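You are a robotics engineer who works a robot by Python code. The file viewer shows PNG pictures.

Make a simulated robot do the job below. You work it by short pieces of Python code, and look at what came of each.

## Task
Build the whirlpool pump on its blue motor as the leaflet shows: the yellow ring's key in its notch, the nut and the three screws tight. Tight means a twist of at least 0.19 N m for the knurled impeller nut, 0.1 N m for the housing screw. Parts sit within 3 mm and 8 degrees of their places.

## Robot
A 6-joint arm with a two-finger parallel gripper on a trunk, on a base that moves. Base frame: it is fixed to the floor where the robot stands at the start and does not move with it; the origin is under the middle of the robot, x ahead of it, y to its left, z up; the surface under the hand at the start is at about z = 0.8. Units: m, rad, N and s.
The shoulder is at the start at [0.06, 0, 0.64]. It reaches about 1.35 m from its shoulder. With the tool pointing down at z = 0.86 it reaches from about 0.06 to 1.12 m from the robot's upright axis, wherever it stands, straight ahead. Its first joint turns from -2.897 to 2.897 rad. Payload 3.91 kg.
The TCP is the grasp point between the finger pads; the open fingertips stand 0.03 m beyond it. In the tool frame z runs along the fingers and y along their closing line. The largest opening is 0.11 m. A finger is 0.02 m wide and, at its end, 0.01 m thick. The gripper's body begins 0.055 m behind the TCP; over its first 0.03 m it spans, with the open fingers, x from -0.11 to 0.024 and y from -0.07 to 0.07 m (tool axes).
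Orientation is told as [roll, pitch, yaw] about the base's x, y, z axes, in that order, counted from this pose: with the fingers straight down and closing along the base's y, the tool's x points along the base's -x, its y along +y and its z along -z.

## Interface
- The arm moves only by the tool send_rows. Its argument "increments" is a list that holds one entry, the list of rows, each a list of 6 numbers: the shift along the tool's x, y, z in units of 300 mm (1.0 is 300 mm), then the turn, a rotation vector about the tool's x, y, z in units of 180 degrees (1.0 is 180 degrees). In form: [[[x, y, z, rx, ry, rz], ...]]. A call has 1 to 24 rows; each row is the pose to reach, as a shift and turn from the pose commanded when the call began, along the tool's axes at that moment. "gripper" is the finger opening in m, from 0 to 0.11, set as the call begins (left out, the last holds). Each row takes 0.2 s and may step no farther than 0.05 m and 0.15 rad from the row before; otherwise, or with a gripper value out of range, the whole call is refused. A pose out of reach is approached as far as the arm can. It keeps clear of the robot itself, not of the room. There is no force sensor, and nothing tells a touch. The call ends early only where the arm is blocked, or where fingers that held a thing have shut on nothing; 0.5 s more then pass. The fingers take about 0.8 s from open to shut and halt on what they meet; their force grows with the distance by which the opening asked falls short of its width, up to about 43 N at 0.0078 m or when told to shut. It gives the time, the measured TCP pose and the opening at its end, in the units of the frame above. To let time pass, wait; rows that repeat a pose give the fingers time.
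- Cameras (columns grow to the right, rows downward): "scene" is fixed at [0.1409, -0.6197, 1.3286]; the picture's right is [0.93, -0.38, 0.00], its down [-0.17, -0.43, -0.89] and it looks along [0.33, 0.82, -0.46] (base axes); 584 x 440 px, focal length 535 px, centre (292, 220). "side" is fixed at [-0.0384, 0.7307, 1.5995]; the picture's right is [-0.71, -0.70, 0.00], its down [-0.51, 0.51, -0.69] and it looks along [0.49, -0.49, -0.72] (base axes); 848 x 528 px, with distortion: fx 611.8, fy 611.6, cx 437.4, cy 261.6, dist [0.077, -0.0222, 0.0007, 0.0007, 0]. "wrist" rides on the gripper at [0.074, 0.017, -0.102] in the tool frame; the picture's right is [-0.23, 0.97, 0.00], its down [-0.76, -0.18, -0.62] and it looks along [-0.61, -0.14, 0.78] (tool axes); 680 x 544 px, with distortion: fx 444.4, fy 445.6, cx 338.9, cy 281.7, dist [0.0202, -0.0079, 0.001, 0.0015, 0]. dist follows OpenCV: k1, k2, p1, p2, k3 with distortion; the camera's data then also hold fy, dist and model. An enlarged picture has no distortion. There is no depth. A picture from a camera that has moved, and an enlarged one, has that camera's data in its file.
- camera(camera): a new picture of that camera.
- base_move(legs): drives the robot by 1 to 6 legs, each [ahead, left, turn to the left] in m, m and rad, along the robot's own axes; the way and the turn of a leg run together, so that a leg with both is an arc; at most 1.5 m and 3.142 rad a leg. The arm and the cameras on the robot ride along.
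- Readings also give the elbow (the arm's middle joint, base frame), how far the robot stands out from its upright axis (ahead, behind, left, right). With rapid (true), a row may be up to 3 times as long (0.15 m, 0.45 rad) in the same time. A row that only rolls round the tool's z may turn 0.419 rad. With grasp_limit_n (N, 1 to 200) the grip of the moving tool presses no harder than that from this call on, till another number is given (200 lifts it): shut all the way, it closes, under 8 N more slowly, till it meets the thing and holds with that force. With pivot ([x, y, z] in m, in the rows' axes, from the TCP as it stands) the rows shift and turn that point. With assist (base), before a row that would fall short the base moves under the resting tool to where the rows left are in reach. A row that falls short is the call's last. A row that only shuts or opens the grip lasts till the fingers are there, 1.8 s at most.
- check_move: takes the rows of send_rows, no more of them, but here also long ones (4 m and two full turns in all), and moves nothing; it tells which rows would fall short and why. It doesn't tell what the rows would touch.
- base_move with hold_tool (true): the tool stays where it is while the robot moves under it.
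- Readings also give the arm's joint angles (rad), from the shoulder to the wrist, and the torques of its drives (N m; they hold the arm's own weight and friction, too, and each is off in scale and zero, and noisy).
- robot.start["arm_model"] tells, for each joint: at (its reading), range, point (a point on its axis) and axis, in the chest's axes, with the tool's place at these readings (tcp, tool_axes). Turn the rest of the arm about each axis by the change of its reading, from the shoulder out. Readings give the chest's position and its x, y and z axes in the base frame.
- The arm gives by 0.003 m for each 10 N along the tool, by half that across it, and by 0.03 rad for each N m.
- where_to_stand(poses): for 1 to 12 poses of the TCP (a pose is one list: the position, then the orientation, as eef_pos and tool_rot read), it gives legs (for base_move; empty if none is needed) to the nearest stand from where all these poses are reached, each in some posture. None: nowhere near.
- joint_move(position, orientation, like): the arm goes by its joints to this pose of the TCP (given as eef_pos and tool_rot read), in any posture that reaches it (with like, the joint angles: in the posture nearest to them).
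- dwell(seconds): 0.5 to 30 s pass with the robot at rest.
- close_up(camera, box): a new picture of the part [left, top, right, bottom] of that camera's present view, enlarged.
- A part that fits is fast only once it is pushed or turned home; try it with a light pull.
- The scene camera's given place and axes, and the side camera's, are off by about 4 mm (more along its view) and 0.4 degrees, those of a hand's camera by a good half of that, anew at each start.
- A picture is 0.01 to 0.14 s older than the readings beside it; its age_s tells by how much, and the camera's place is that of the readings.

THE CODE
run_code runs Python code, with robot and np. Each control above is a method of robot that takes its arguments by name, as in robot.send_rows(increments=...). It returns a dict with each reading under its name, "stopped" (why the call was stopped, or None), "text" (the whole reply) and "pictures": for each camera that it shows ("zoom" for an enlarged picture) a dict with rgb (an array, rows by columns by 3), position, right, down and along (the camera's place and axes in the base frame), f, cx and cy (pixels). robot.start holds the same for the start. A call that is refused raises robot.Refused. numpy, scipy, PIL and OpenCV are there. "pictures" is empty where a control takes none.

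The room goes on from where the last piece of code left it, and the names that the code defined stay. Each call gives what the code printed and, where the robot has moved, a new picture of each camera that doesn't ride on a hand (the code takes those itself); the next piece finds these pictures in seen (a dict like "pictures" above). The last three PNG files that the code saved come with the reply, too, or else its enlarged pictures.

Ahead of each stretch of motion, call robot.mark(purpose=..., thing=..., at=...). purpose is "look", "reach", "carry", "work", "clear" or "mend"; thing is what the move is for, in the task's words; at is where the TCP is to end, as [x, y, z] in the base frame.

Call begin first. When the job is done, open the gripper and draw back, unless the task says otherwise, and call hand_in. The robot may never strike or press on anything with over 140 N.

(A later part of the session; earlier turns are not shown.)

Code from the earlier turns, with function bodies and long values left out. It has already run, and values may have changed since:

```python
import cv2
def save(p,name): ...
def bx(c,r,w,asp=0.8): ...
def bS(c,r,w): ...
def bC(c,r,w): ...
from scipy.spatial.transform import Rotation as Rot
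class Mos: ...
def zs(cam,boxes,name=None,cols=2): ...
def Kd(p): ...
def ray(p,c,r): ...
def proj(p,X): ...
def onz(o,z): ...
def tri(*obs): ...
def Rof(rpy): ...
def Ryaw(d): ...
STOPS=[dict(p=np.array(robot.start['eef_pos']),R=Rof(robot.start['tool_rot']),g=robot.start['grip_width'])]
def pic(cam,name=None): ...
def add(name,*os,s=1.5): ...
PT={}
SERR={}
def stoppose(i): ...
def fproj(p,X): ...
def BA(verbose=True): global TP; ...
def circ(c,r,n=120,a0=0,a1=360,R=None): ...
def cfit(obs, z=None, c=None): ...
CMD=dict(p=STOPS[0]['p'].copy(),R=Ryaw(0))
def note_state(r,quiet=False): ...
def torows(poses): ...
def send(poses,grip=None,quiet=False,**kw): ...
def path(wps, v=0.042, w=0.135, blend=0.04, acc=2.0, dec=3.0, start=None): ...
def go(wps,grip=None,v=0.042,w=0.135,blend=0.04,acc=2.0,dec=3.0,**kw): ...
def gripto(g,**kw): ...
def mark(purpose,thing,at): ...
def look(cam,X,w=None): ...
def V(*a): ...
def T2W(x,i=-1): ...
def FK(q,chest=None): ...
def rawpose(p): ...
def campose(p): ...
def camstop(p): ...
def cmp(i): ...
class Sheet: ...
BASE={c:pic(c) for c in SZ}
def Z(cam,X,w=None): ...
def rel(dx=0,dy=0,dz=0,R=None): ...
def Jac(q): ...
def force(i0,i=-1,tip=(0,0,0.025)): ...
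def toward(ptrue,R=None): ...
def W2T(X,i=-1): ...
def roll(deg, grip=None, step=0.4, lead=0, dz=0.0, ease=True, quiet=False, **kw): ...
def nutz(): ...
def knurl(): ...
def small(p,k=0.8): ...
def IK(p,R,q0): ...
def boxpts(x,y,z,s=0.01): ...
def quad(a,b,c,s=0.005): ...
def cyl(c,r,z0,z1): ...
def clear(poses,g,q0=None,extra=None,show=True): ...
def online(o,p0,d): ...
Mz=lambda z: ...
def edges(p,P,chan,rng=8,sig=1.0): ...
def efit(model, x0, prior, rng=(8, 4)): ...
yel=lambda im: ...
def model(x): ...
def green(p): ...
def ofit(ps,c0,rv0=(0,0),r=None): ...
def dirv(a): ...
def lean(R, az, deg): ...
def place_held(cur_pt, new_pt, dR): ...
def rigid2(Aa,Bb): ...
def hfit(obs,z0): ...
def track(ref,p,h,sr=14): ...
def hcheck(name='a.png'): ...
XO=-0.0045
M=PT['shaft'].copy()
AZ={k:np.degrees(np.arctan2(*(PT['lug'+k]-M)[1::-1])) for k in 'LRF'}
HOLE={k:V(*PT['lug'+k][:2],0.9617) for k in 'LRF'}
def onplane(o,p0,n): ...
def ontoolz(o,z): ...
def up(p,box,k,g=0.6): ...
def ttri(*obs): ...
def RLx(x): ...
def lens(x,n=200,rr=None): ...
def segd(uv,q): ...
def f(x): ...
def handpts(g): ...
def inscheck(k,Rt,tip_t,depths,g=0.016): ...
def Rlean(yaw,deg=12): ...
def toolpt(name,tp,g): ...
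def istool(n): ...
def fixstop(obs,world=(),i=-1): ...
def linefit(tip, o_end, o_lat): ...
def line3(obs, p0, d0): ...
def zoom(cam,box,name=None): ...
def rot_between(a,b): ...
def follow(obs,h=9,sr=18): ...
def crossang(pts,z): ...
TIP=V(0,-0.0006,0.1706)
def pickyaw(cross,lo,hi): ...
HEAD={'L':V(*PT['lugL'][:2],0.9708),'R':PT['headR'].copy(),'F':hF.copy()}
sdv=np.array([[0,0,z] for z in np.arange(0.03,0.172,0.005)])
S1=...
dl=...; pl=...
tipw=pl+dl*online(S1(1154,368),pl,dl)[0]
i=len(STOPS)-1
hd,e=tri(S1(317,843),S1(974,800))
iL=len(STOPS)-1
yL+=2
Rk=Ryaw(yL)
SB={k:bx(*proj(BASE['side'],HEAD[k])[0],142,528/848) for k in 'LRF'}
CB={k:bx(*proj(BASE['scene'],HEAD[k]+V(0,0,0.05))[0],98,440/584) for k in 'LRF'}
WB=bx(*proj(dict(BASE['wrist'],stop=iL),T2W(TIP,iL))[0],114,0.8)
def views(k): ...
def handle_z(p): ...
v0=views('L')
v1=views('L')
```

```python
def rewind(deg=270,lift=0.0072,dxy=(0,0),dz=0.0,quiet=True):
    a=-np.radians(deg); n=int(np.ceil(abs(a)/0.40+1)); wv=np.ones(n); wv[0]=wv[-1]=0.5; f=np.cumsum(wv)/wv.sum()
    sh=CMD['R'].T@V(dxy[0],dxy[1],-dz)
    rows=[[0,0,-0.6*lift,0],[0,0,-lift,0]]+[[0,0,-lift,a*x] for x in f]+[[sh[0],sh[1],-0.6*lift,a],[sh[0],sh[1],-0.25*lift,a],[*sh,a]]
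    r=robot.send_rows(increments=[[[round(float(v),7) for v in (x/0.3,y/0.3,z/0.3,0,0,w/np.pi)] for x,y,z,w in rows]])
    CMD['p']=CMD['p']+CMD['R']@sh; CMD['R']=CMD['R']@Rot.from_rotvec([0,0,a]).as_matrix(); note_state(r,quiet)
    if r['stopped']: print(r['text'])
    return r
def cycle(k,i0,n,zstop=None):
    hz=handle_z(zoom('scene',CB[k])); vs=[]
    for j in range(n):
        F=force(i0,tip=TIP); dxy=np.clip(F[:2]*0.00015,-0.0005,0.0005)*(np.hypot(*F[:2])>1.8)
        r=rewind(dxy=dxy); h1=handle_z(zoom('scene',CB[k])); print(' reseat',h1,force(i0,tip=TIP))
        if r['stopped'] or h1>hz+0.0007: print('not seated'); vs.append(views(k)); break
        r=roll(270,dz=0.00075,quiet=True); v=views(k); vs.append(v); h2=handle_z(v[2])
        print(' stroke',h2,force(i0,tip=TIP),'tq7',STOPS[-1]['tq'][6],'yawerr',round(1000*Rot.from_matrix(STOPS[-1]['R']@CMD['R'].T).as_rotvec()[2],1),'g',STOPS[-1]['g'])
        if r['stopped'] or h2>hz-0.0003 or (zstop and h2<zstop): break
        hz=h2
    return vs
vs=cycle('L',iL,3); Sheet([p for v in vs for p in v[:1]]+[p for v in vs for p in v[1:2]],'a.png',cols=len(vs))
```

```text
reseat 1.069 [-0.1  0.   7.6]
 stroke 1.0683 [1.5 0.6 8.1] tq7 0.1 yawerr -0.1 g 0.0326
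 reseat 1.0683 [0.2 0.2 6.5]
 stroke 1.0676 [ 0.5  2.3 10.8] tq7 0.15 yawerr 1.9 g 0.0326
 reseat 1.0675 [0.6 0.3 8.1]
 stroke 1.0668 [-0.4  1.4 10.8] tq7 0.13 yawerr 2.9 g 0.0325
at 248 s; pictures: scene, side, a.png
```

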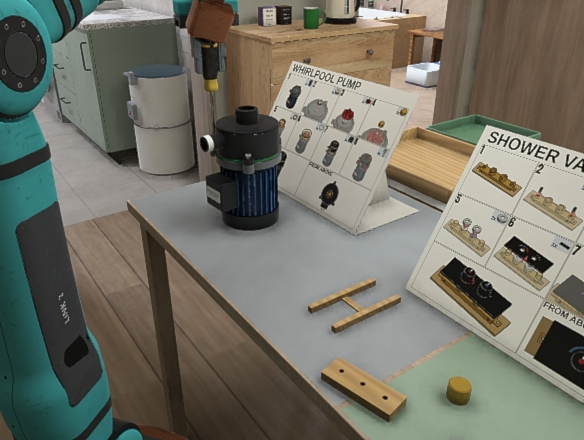

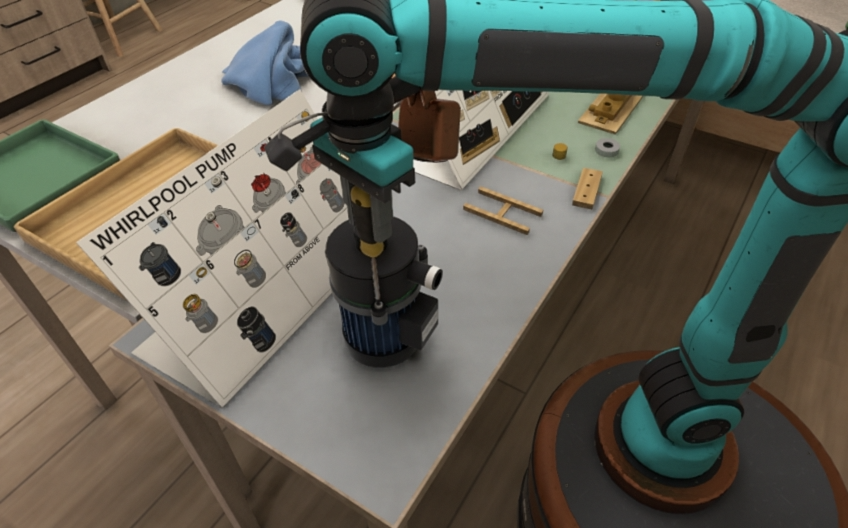

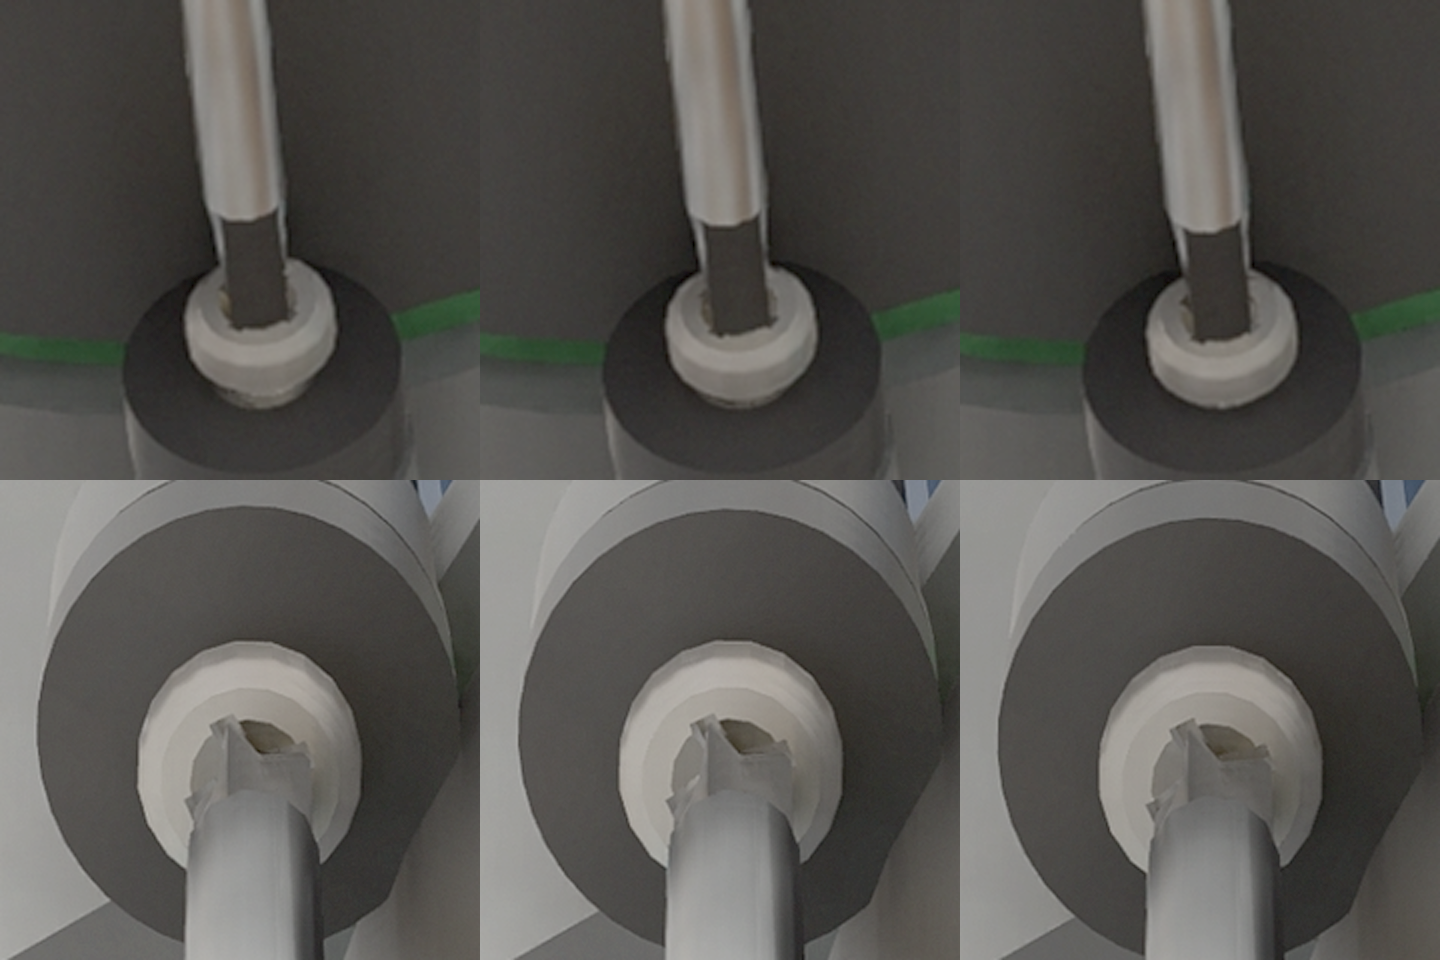

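```python
vs=cycle('L',iL,2); Sheet([p for v in vs for p in v],'a.png',cols=3)
```

```text
reseat 1.0669 [0.9 1.2 8. ]
 stroke 1.0659 [ 0.9  1.  10.3] tq7 0.22 yawerr 1.9 g 0.0325
 reseat 1.0659 [1.1 0.7 9.8]
 stroke 1.0658 [ 1.5  2.2 10.6] tq7 0.11 yawerr -0.1 g 0.0325
at 262 s; pictures: scene, side, a.png
```

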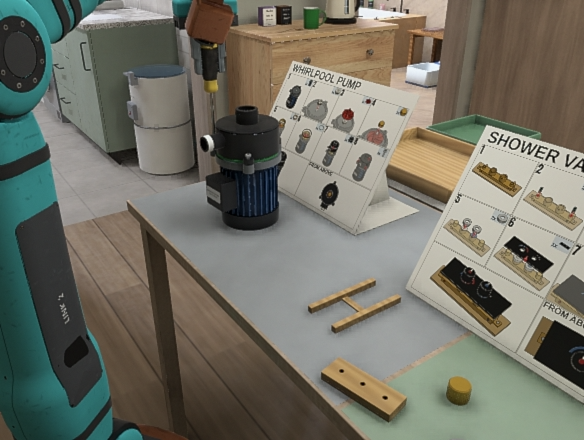

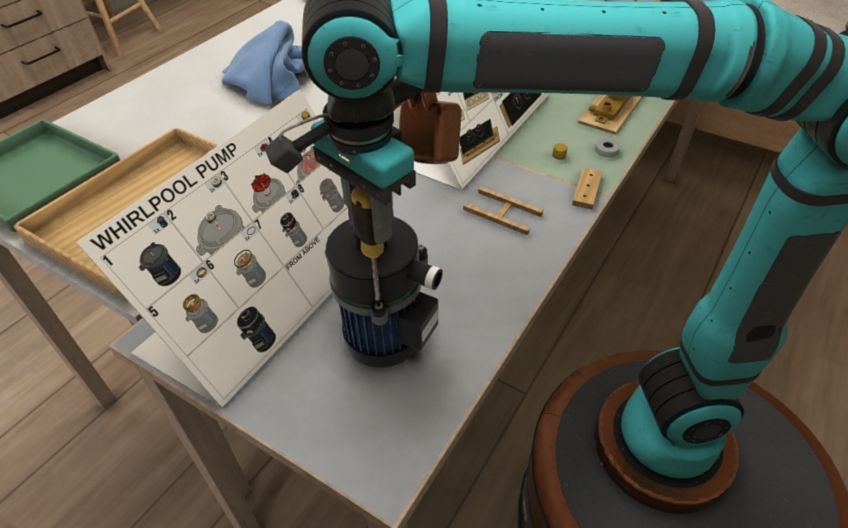

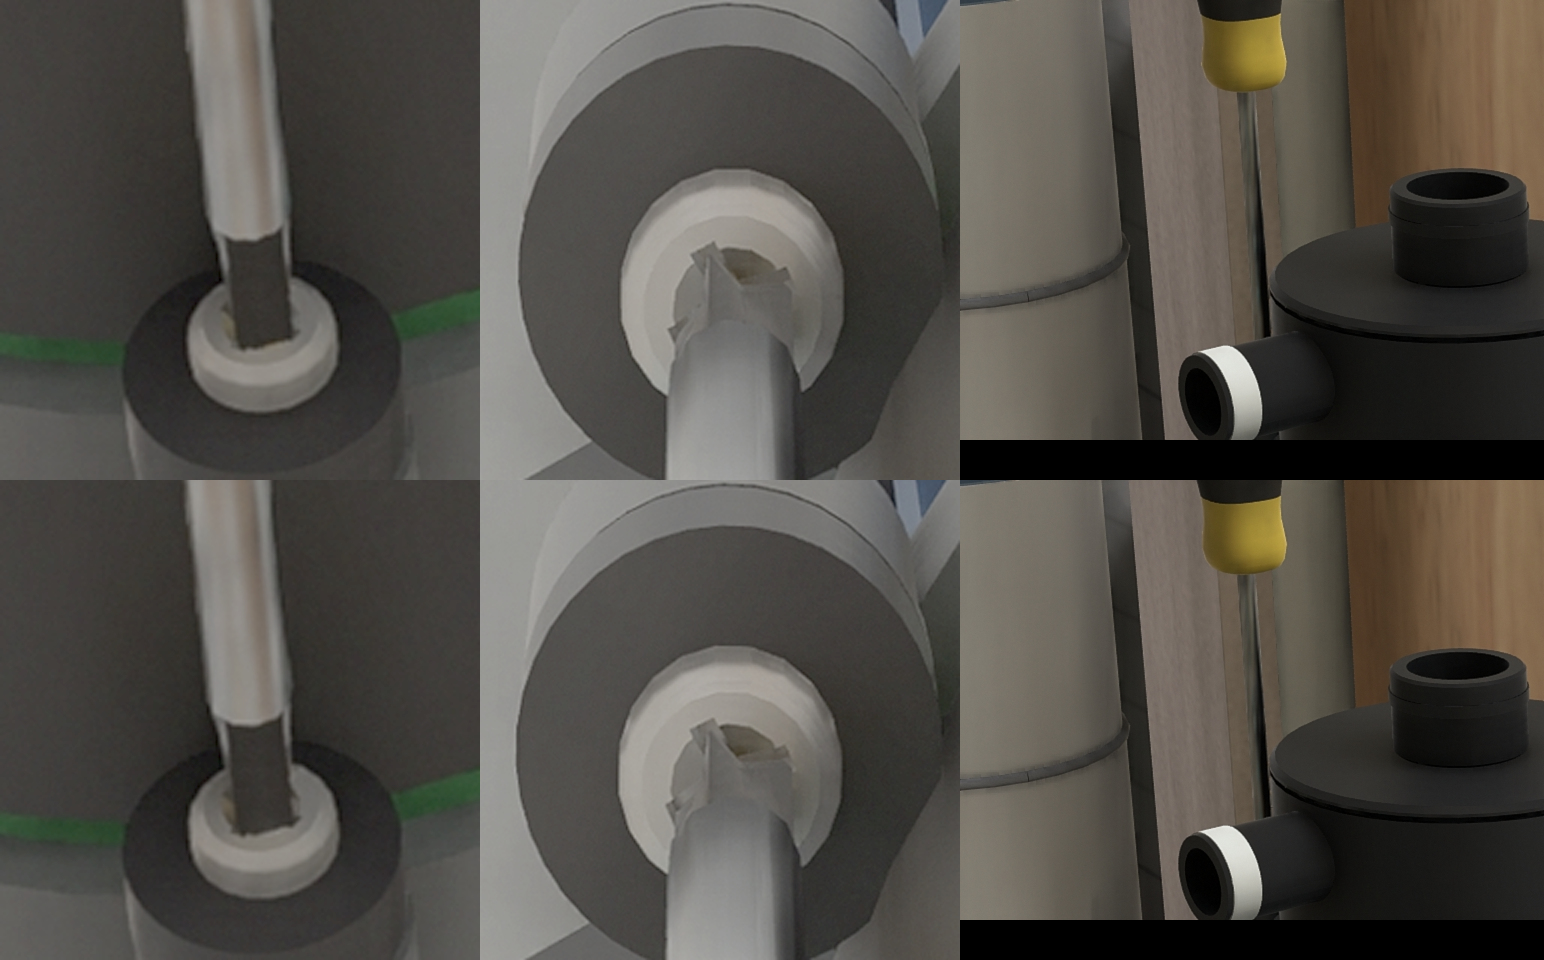

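```python
def wristpic(stop):
    b=dict(BASE['wrist'],stop=stop); uv=proj(b,T2W([XO,0,0.04],stop))[0]; return dict(zoom('wrist',bx(*uv,114,0.8)),stop=stop)
pR=wristpic(95); aR=crossang([(pR,338,351),(pR,357,429),(pR,294,400),(pR,403,380)],0.9702); print(aR)
pF=wristpic(102); aF=crossang([(pF,330,350),(pF,372,419),(pF,304,401),(pF,399,366)],0.9715); print(aF)
def handle_z(p):
    im=p['rgb'].astype(float); hsv=cv2.cvtColor(p['rgb'],cv2.COLOR_RGB2HSV).astype(float); m=((hsv[...,0]>=19)&(hsv[...,0]<=32)&(hsv[...,1]>150)&(hsv[...,2]>35)).astype(np.uint8)
    n,lab,st,ce=cv2.connectedComponentsWithStats(m); j=1+np.argmax(st[1:,4]); yy,xx=np.nonzero(lab==j); c=xx[yy>yy.max()-25].mean()
    ch=(im[...,1]-im[...,2])/(im.sum(-1)+10); rows=[]
    for q in np.arange(int(round(c))-24,int(round(c))+25):
        if not (xx==q).any(): continue
        y0=yy[xx==q].max(); s=ch[y0-4:y0+6,q]; g=np.clip(-np.diff(s),0,None)**2; rows.append(y0-4+0.5+(g*np.arange(len(g))).sum()/g.sum())
    t=STOPS[p['stop']]['cp']; return round(float(onplane((p,c,np.mean(rows)),t,dirv(75))[2]),5)
print([handle_z(v[2]) for v in [v0,v1]+vs])
ENDL=dict(p=CMD['p'].copy(),yaw=yL-270,hz=handle_z(vs[-1][2])); BIAS=CMD['p'][:2]-HEAD['L'][:2]; print(BIAS)
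def yawpath(pts,y0,y1,**kw):
    # positions through pts with the yaw going from y0 to y1 over the middle of the way
    P=path([(p,CMD['R']) for p in pts],**kw); n=len(P); u=np.clip((np.arange(1,n+1)-2)/(n-4),0,1)
    return [(p,Ryaw(y0+(y1-y0)*x)) for (p,_),x in zip(P,u)]
def hop(k0,k1,y0,y1,ztip):
    t=V(*(HEAD[k1][:2]+BIAS),ztip+TIP[2]-0.003); zt=1.055+TIP[2]
    mid=(HEAD[k0]+HEAD[k1])/2; mid[:2]=M[:2]+(mid-M)[:2]/np.linalg.norm((mid-M)[:2])*0.06; mid[2]=zt
    pts=[V(*CMD['p'][:2],zt-0.015)+0.003*dirv(AZ[k0]),mid,V(*t[:2],zt-0.015)+0.004*dirv(AZ[k1]),t]
    P=yawpath(pts,y0,y1,v=0.022,blend=0.018,acc=3,dec=5)
    st=max(abs(y1-y0)/(len(P)-4),0); print(len(P),'rows',np.radians(st))
    mark('reach','housing screw',t)
    return send(P,rapid=True) if np.radians(st)>0.148 else send(P)
yR=pickyaw(aR[0],144,204); print(yR)
hop('L','R',yL-270,yR,0.9702+0.006); iR=len(STOPS)-1; k='R'
S1=Sheet([up(Z('side',HEAD[k]),(324,160,524,330),3),up(Z('scene',HEAD[k]),(192,110,392,280),3),up(zoom('wrist',WB),(220,130,460,370),2),up(zoom('side',SB['L']),(344,170,504,330),3)]); S1.draw([np.array([T2W(TIP)])],'a.png',1)
```

```text
(np.float64(70.54635820321126), array([0.4241, 0.3022, 0.9702]), array([71., 70., 71., 71.]))
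(np.float64(29.043208203455976), array([0.5168, 0.3948, 0.9715]), array([30., 29., 28., 30.]))
[1.0694, 1.06863, 1.06554, 1.06473]
[ 0.0004 -0.0002]
150.54635820321124
17 rows 0.3202647387468218
#127 t=265.4 p [0.4238 0.3011 1.1458] rot [0.002, 0.002, 2.623] g 0.0325 err mm [-0.7 -0.8  2. ] mrad [-2.7 -0.8 -4.5] tq [-0.21, -14.16, 3.34, -21.11, 0.1, 0.16, 0.17]
at 265 s; pictures: scene, side, a.png
```

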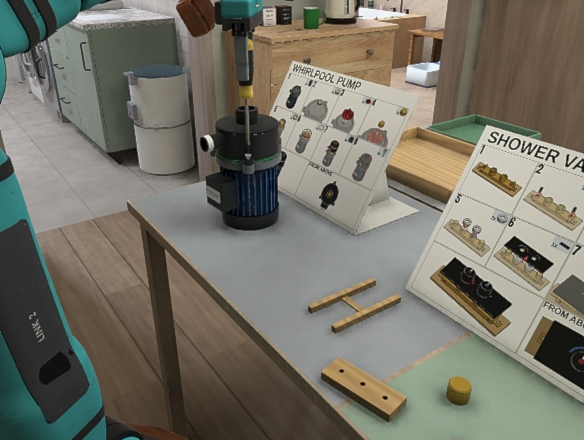

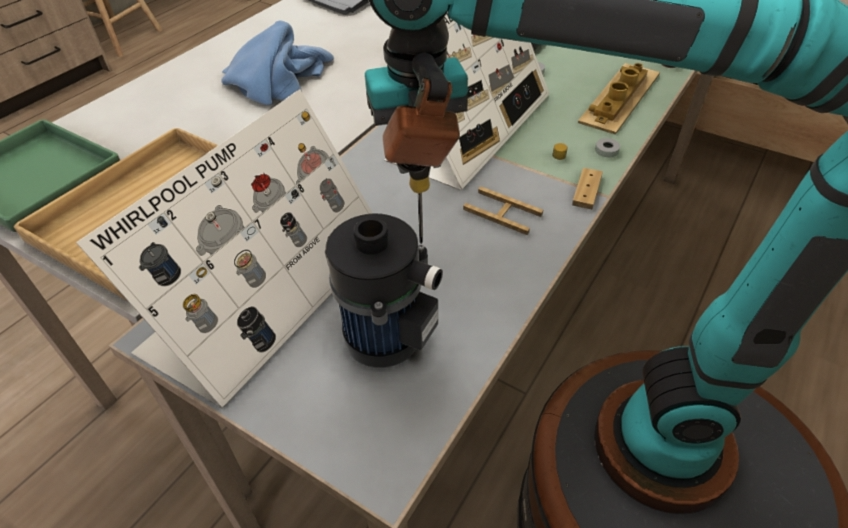

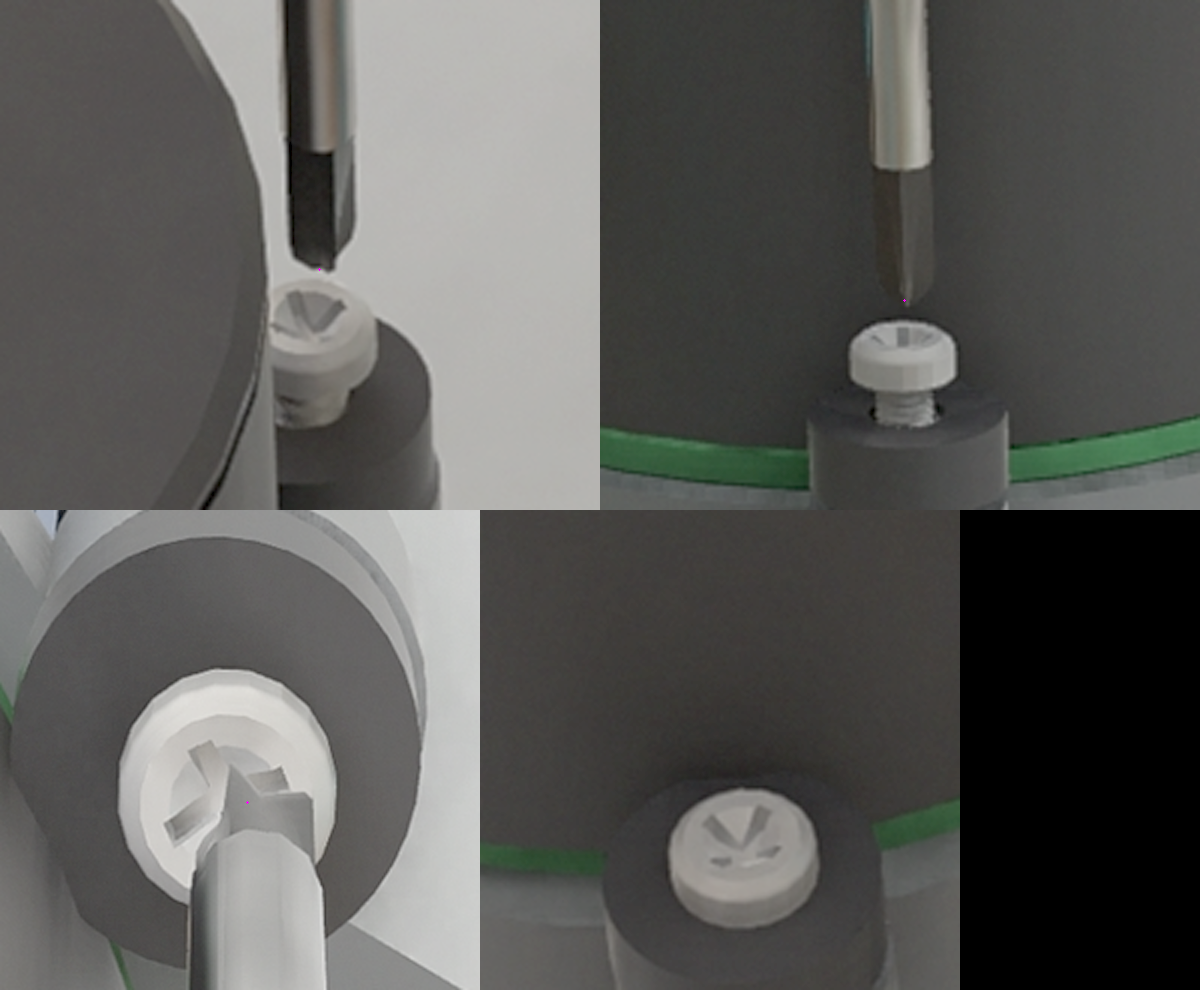

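```python
tipw,e=tri(S1(322,268),S1(904,304)); hd,e2=tri(S1(311,321),S1(903,336)); dd=hd-tipw; print(tipw,hd,e,e2,1000*dd)
go([rel(dd[0],dd[1],dd[2]*0.6),rel(dd[0],dd[1],dd[2]-0.0032-0.0022)],v=0.003,blend=0.001,acc=1,dec=1); F=force(iR,tip=TIP); print(F)
def views(k): return [up(zoom('side',SB[k]),(344,170,504,330),3),up(zoom('wrist',WB),(220,130,460,370),2),zoom('scene',CB[k])]
v0=views('R'); h0=handle_z(v0[2]); print(h0)
if h0<1.0705:
    mark('work','housing screw',CMD['p'])
    roll(270,dz=0.00075); print(force(iR,tip=TIP),STOPS[-1]['q'][6])
v1=views('R'); print(handle_z(v1[2])); Sheet(v0+v1,'a.png',cols=3)
```

```text
[0.4242 0.3008 0.975 ] [0.4241 0.3024 0.9706] [np.float64(0.13), np.float64(0.13)] [np.float64(0.24), np.float64(0.24)] [-0.0219  1.6915 -4.4161]
#128 t=266.6 p [0.424  0.3035 1.138 ] rot [0.002, 0.003, 2.63] g 0.0325 err mm [-0.4 -0.1  4. ] mrad [-3.2 -1.6  2.5] tq [-0.14, -13.38, 3.0, -20.66, 0.04, 0.03, 0.08] 
[-0.4 -0.1  1.1]
1.06886
#129 t=269.9 p [0.4242 0.3023 1.1381] rot [0.002, 0.0, -2.086] g 0.0325 err mm [-0.2 -1.3  4.9] mrad [-1.  -1.7 -1.1] tq [-0.93, -11.57, 3.13, -18.52, 0.32, 0.61, 0.11] 
[1.3 0.2 4.8] 2.782
1.06801
at 270 s; pictures: scene, side, a.png
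```

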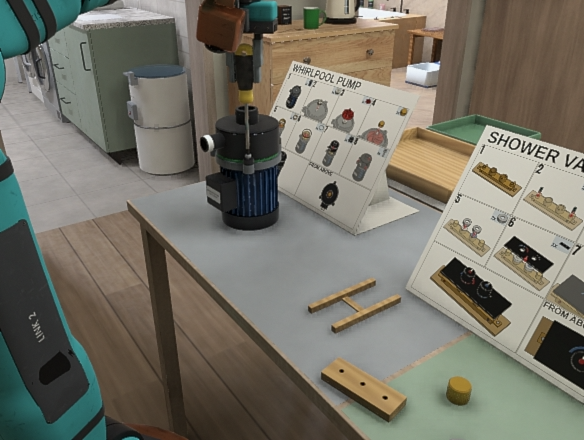

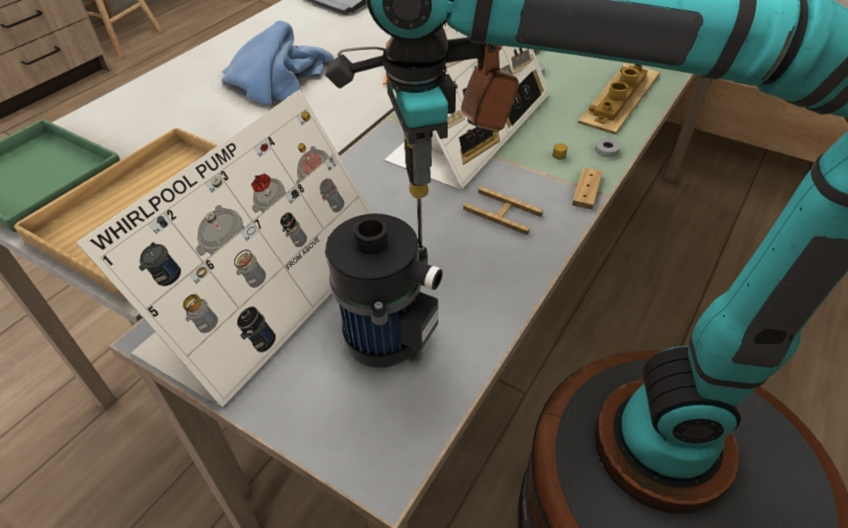

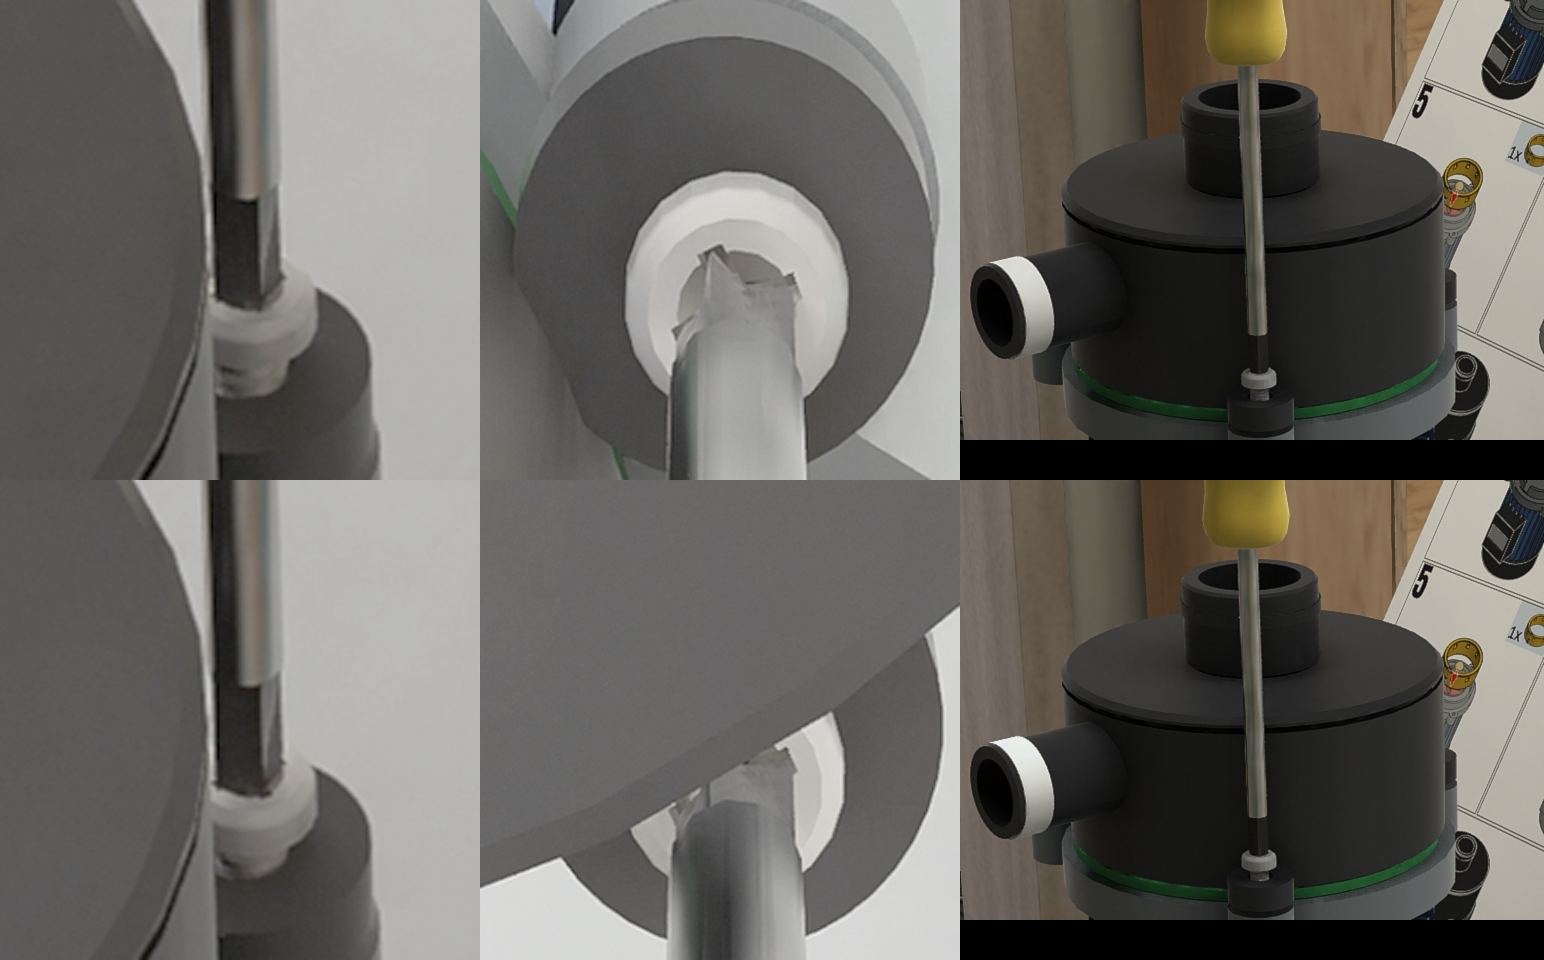

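```python
import inspect
mark('work','housing screw',CMD['p']-V(0,0,0.003))
vs=cycle('R',iR,4,zstop=1.0652)
Sheet([p for v in vs[-3:] for p in v],'a.png',3)
```

```text
reseat 1.06811 [-0.  -0.6  4.5]
 stroke 1.0673 [-0.   0.4  5.5] tq7 0.16 yawerr -1.1 g 0.0325
 reseat 1.06732 [ 0.3 -0.3  2.5]
 stroke 1.06651 [0.9 0.2 4.1] tq7 0.17 yawerr 0.9 g 0.0325
 reseat 1.06658 [-0.4 -0.5  4.5]
 stroke 1.06595 [ 0.7 -0.9  4.6] tq7 0.14 yawerr 1.9 g 0.0325
 reseat 1.06585 [0.  0.6 3.3]
 stroke 1.0647 [0.2 0.9 5.5] tq7 0.13 yawerr -2.1 g 0.0325
at 298 s; pictures: scene, side, a.png
```

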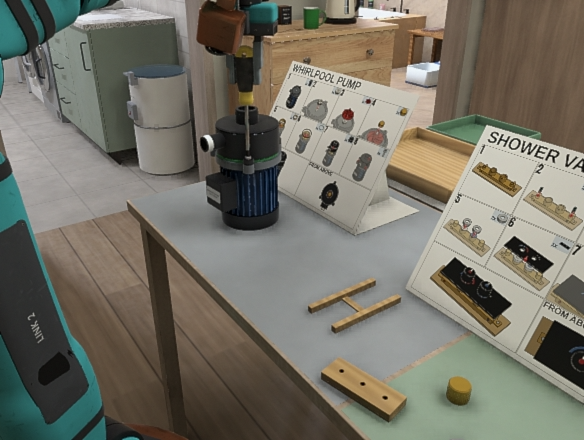

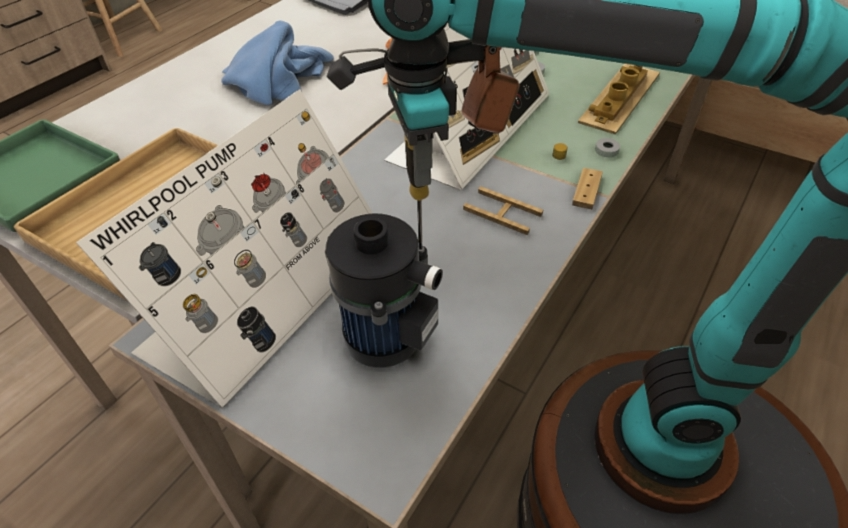

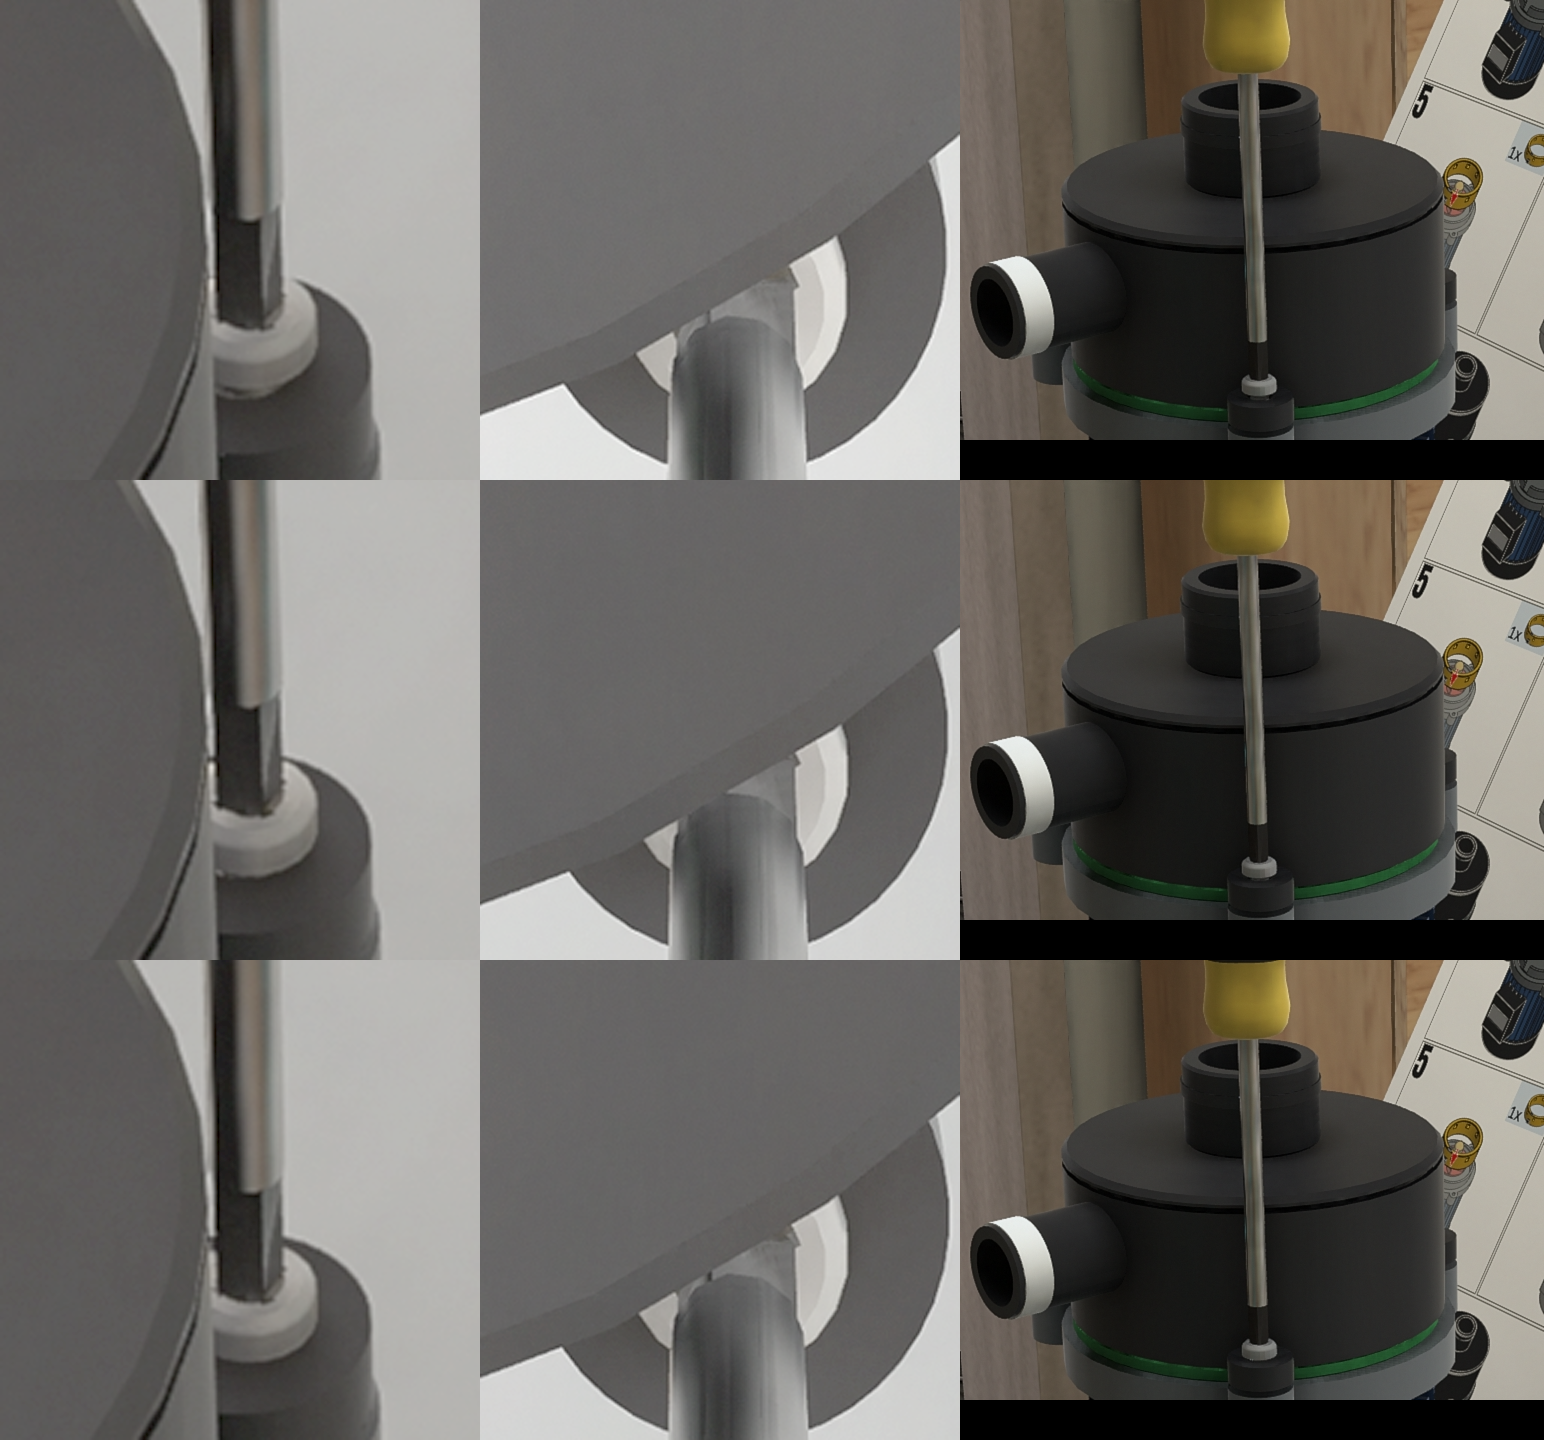

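```python
ENDR=dict(p=CMD['p'].copy(),yaw=yR-270,hz=1.0647)
ps=[Z('scene',HOLE['R'],40),Z('side',HOLE['R'],60),Z('side',HOLE['L'],60),Z('scene',HOLE['F'],60)]
print([p['rgb'].shape for p in ps],[handle_z(zoom('scene',CB['R'])) for _ in range(4)])
Sheet(ps,'a.png',2)
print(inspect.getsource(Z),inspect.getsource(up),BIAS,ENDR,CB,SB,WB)
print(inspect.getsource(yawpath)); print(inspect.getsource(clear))
```

```text
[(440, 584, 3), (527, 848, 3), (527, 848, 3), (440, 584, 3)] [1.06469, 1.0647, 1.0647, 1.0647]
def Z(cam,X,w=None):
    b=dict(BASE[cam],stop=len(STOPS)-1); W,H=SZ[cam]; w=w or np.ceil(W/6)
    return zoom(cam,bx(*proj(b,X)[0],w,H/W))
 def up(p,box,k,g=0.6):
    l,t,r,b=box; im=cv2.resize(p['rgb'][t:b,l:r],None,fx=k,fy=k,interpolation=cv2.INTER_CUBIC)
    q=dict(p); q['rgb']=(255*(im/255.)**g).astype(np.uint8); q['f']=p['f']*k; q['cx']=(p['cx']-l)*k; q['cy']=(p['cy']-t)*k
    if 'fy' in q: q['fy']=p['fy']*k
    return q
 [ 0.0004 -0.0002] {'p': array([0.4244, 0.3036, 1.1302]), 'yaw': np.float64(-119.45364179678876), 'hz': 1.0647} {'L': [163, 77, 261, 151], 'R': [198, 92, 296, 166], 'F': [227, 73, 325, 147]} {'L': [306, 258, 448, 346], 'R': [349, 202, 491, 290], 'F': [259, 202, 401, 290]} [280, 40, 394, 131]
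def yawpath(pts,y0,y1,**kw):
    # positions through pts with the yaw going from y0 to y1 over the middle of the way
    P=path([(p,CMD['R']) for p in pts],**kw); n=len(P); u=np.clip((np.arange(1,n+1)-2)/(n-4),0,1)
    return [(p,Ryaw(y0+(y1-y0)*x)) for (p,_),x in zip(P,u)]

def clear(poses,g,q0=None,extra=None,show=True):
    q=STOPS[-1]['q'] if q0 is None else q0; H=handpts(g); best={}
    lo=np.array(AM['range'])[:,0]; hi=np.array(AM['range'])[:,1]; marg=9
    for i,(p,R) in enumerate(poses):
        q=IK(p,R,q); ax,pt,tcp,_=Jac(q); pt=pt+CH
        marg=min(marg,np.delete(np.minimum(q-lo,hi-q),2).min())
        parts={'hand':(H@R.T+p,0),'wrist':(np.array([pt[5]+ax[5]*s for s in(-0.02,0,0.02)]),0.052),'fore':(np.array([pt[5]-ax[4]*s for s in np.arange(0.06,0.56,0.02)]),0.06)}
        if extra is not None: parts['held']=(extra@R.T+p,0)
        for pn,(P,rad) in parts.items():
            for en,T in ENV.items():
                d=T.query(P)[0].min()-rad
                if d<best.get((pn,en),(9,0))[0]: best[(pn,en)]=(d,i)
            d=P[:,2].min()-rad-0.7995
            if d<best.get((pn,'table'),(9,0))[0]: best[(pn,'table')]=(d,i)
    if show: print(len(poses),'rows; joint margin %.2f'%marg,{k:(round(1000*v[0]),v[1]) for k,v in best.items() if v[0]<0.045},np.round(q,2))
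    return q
at 298 s; pictures: a.png
```

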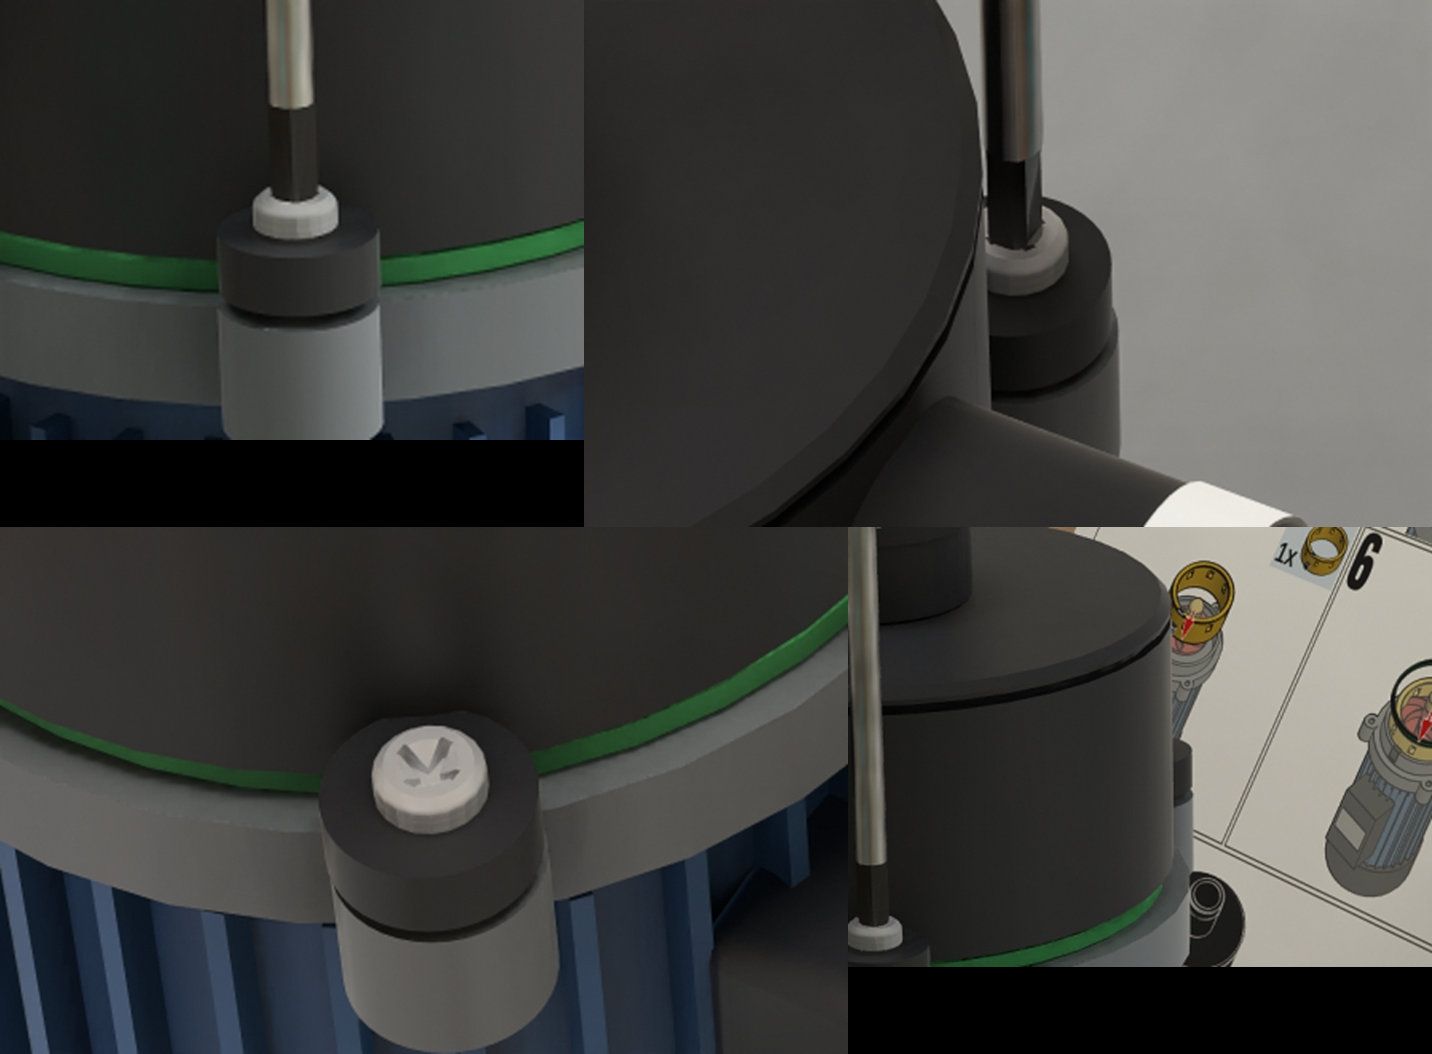

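```python
yF=pickyaw(aF[0],0,205); print(yF)
def hop_path(k0,k1,y0,y1,ztip,off=(0,0)):
    t=V(*(HEAD[k1][:2]+BIAS+np.array(off)),ztip+TIP[2]-0.003); zt=1.055+TIP[2]
    mid=(HEAD[k0]+HEAD[k1])/2; mid[:2]=M[:2]+(mid-M)[:2]/np.linalg.norm((mid-M)[:2])*0.06; mid[2]=zt
    pts=[V(*CMD['p'][:2],zt-0.015)+0.003*dirv(AZ[k0]),mid,V(*t[:2],zt-0.015)+0.004*dirv(AZ[k1]),t]
    return yawpath(pts,y0,y1,v=0.022,blend=0.018,acc=3,dec=5),t
P,t=hop_path('R','F',yR-270,yF,0.9715+0.006)
q=clear(P,0.0325,extra=sdv)
clear([(t-V(0,0,0.017),Ryaw(y)) for y in np.linspace(yF,yF-270,28)],0.0325,q0=q)
for s in STOPS[122:130]: print(np.round(s['cp'],4),np.round(s['p'],4))
```

```text
199.04320820345598
17 rows; joint margin 0.15 {('held', 'motor'): (3, 0)} [-0.71  0.04  0.    1.4   0.    1.71 -2.76]
28 rows; joint margin 0.24 {} [-0.71  0.03  0.    1.44  0.    1.68  1.95]
[0.3888 0.4164 1.13  ] [0.3891 0.4152 1.1356]
[0.3888 0.4164 1.13  ] [0.3887 0.415  1.1356]
[0.3888 0.4164 1.1292] [0.388  0.4162 1.1345]
[0.3888 0.4164 1.1292] [0.3885 0.416  1.1345]
[0.3888 0.4164 1.1284] [0.3881 0.4134 1.134 ]
[0.4245 0.3019 1.1438] [0.4238 0.3011 1.1458]
[0.4244 0.3036 1.134 ] [0.424  0.3035 1.138 ]
[0.4244 0.3036 1.1332] [0.4242 0.3023 1.1381]
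at 298 s; pictures: none, as the robot has not moved
```

```python
r=hop('R','F',yR-270,yF,0.9715+0.006)
iF=len(STOPS)-1
vF=[zoom('side',SB['F']),zoom('wrist',WB),zoom('scene',CB['F']),pic('wrist')]
S=Sheet(vF,'a.png',2)
```

```text
17 rows 0.4276014376719056
#138 t=302.5 p [0.5174 0.3942 1.1453] rot [0.0, 0.0, -2.809] g 0.0325 err mm [ 0.2 -0.3  0.2] mrad [0.  0.  0.2] tq [-0.27, -26.11, 2.55, -22.21, 0.03, 0.36, 0.06]
at 302 s; pictures: scene, side, a.png
```

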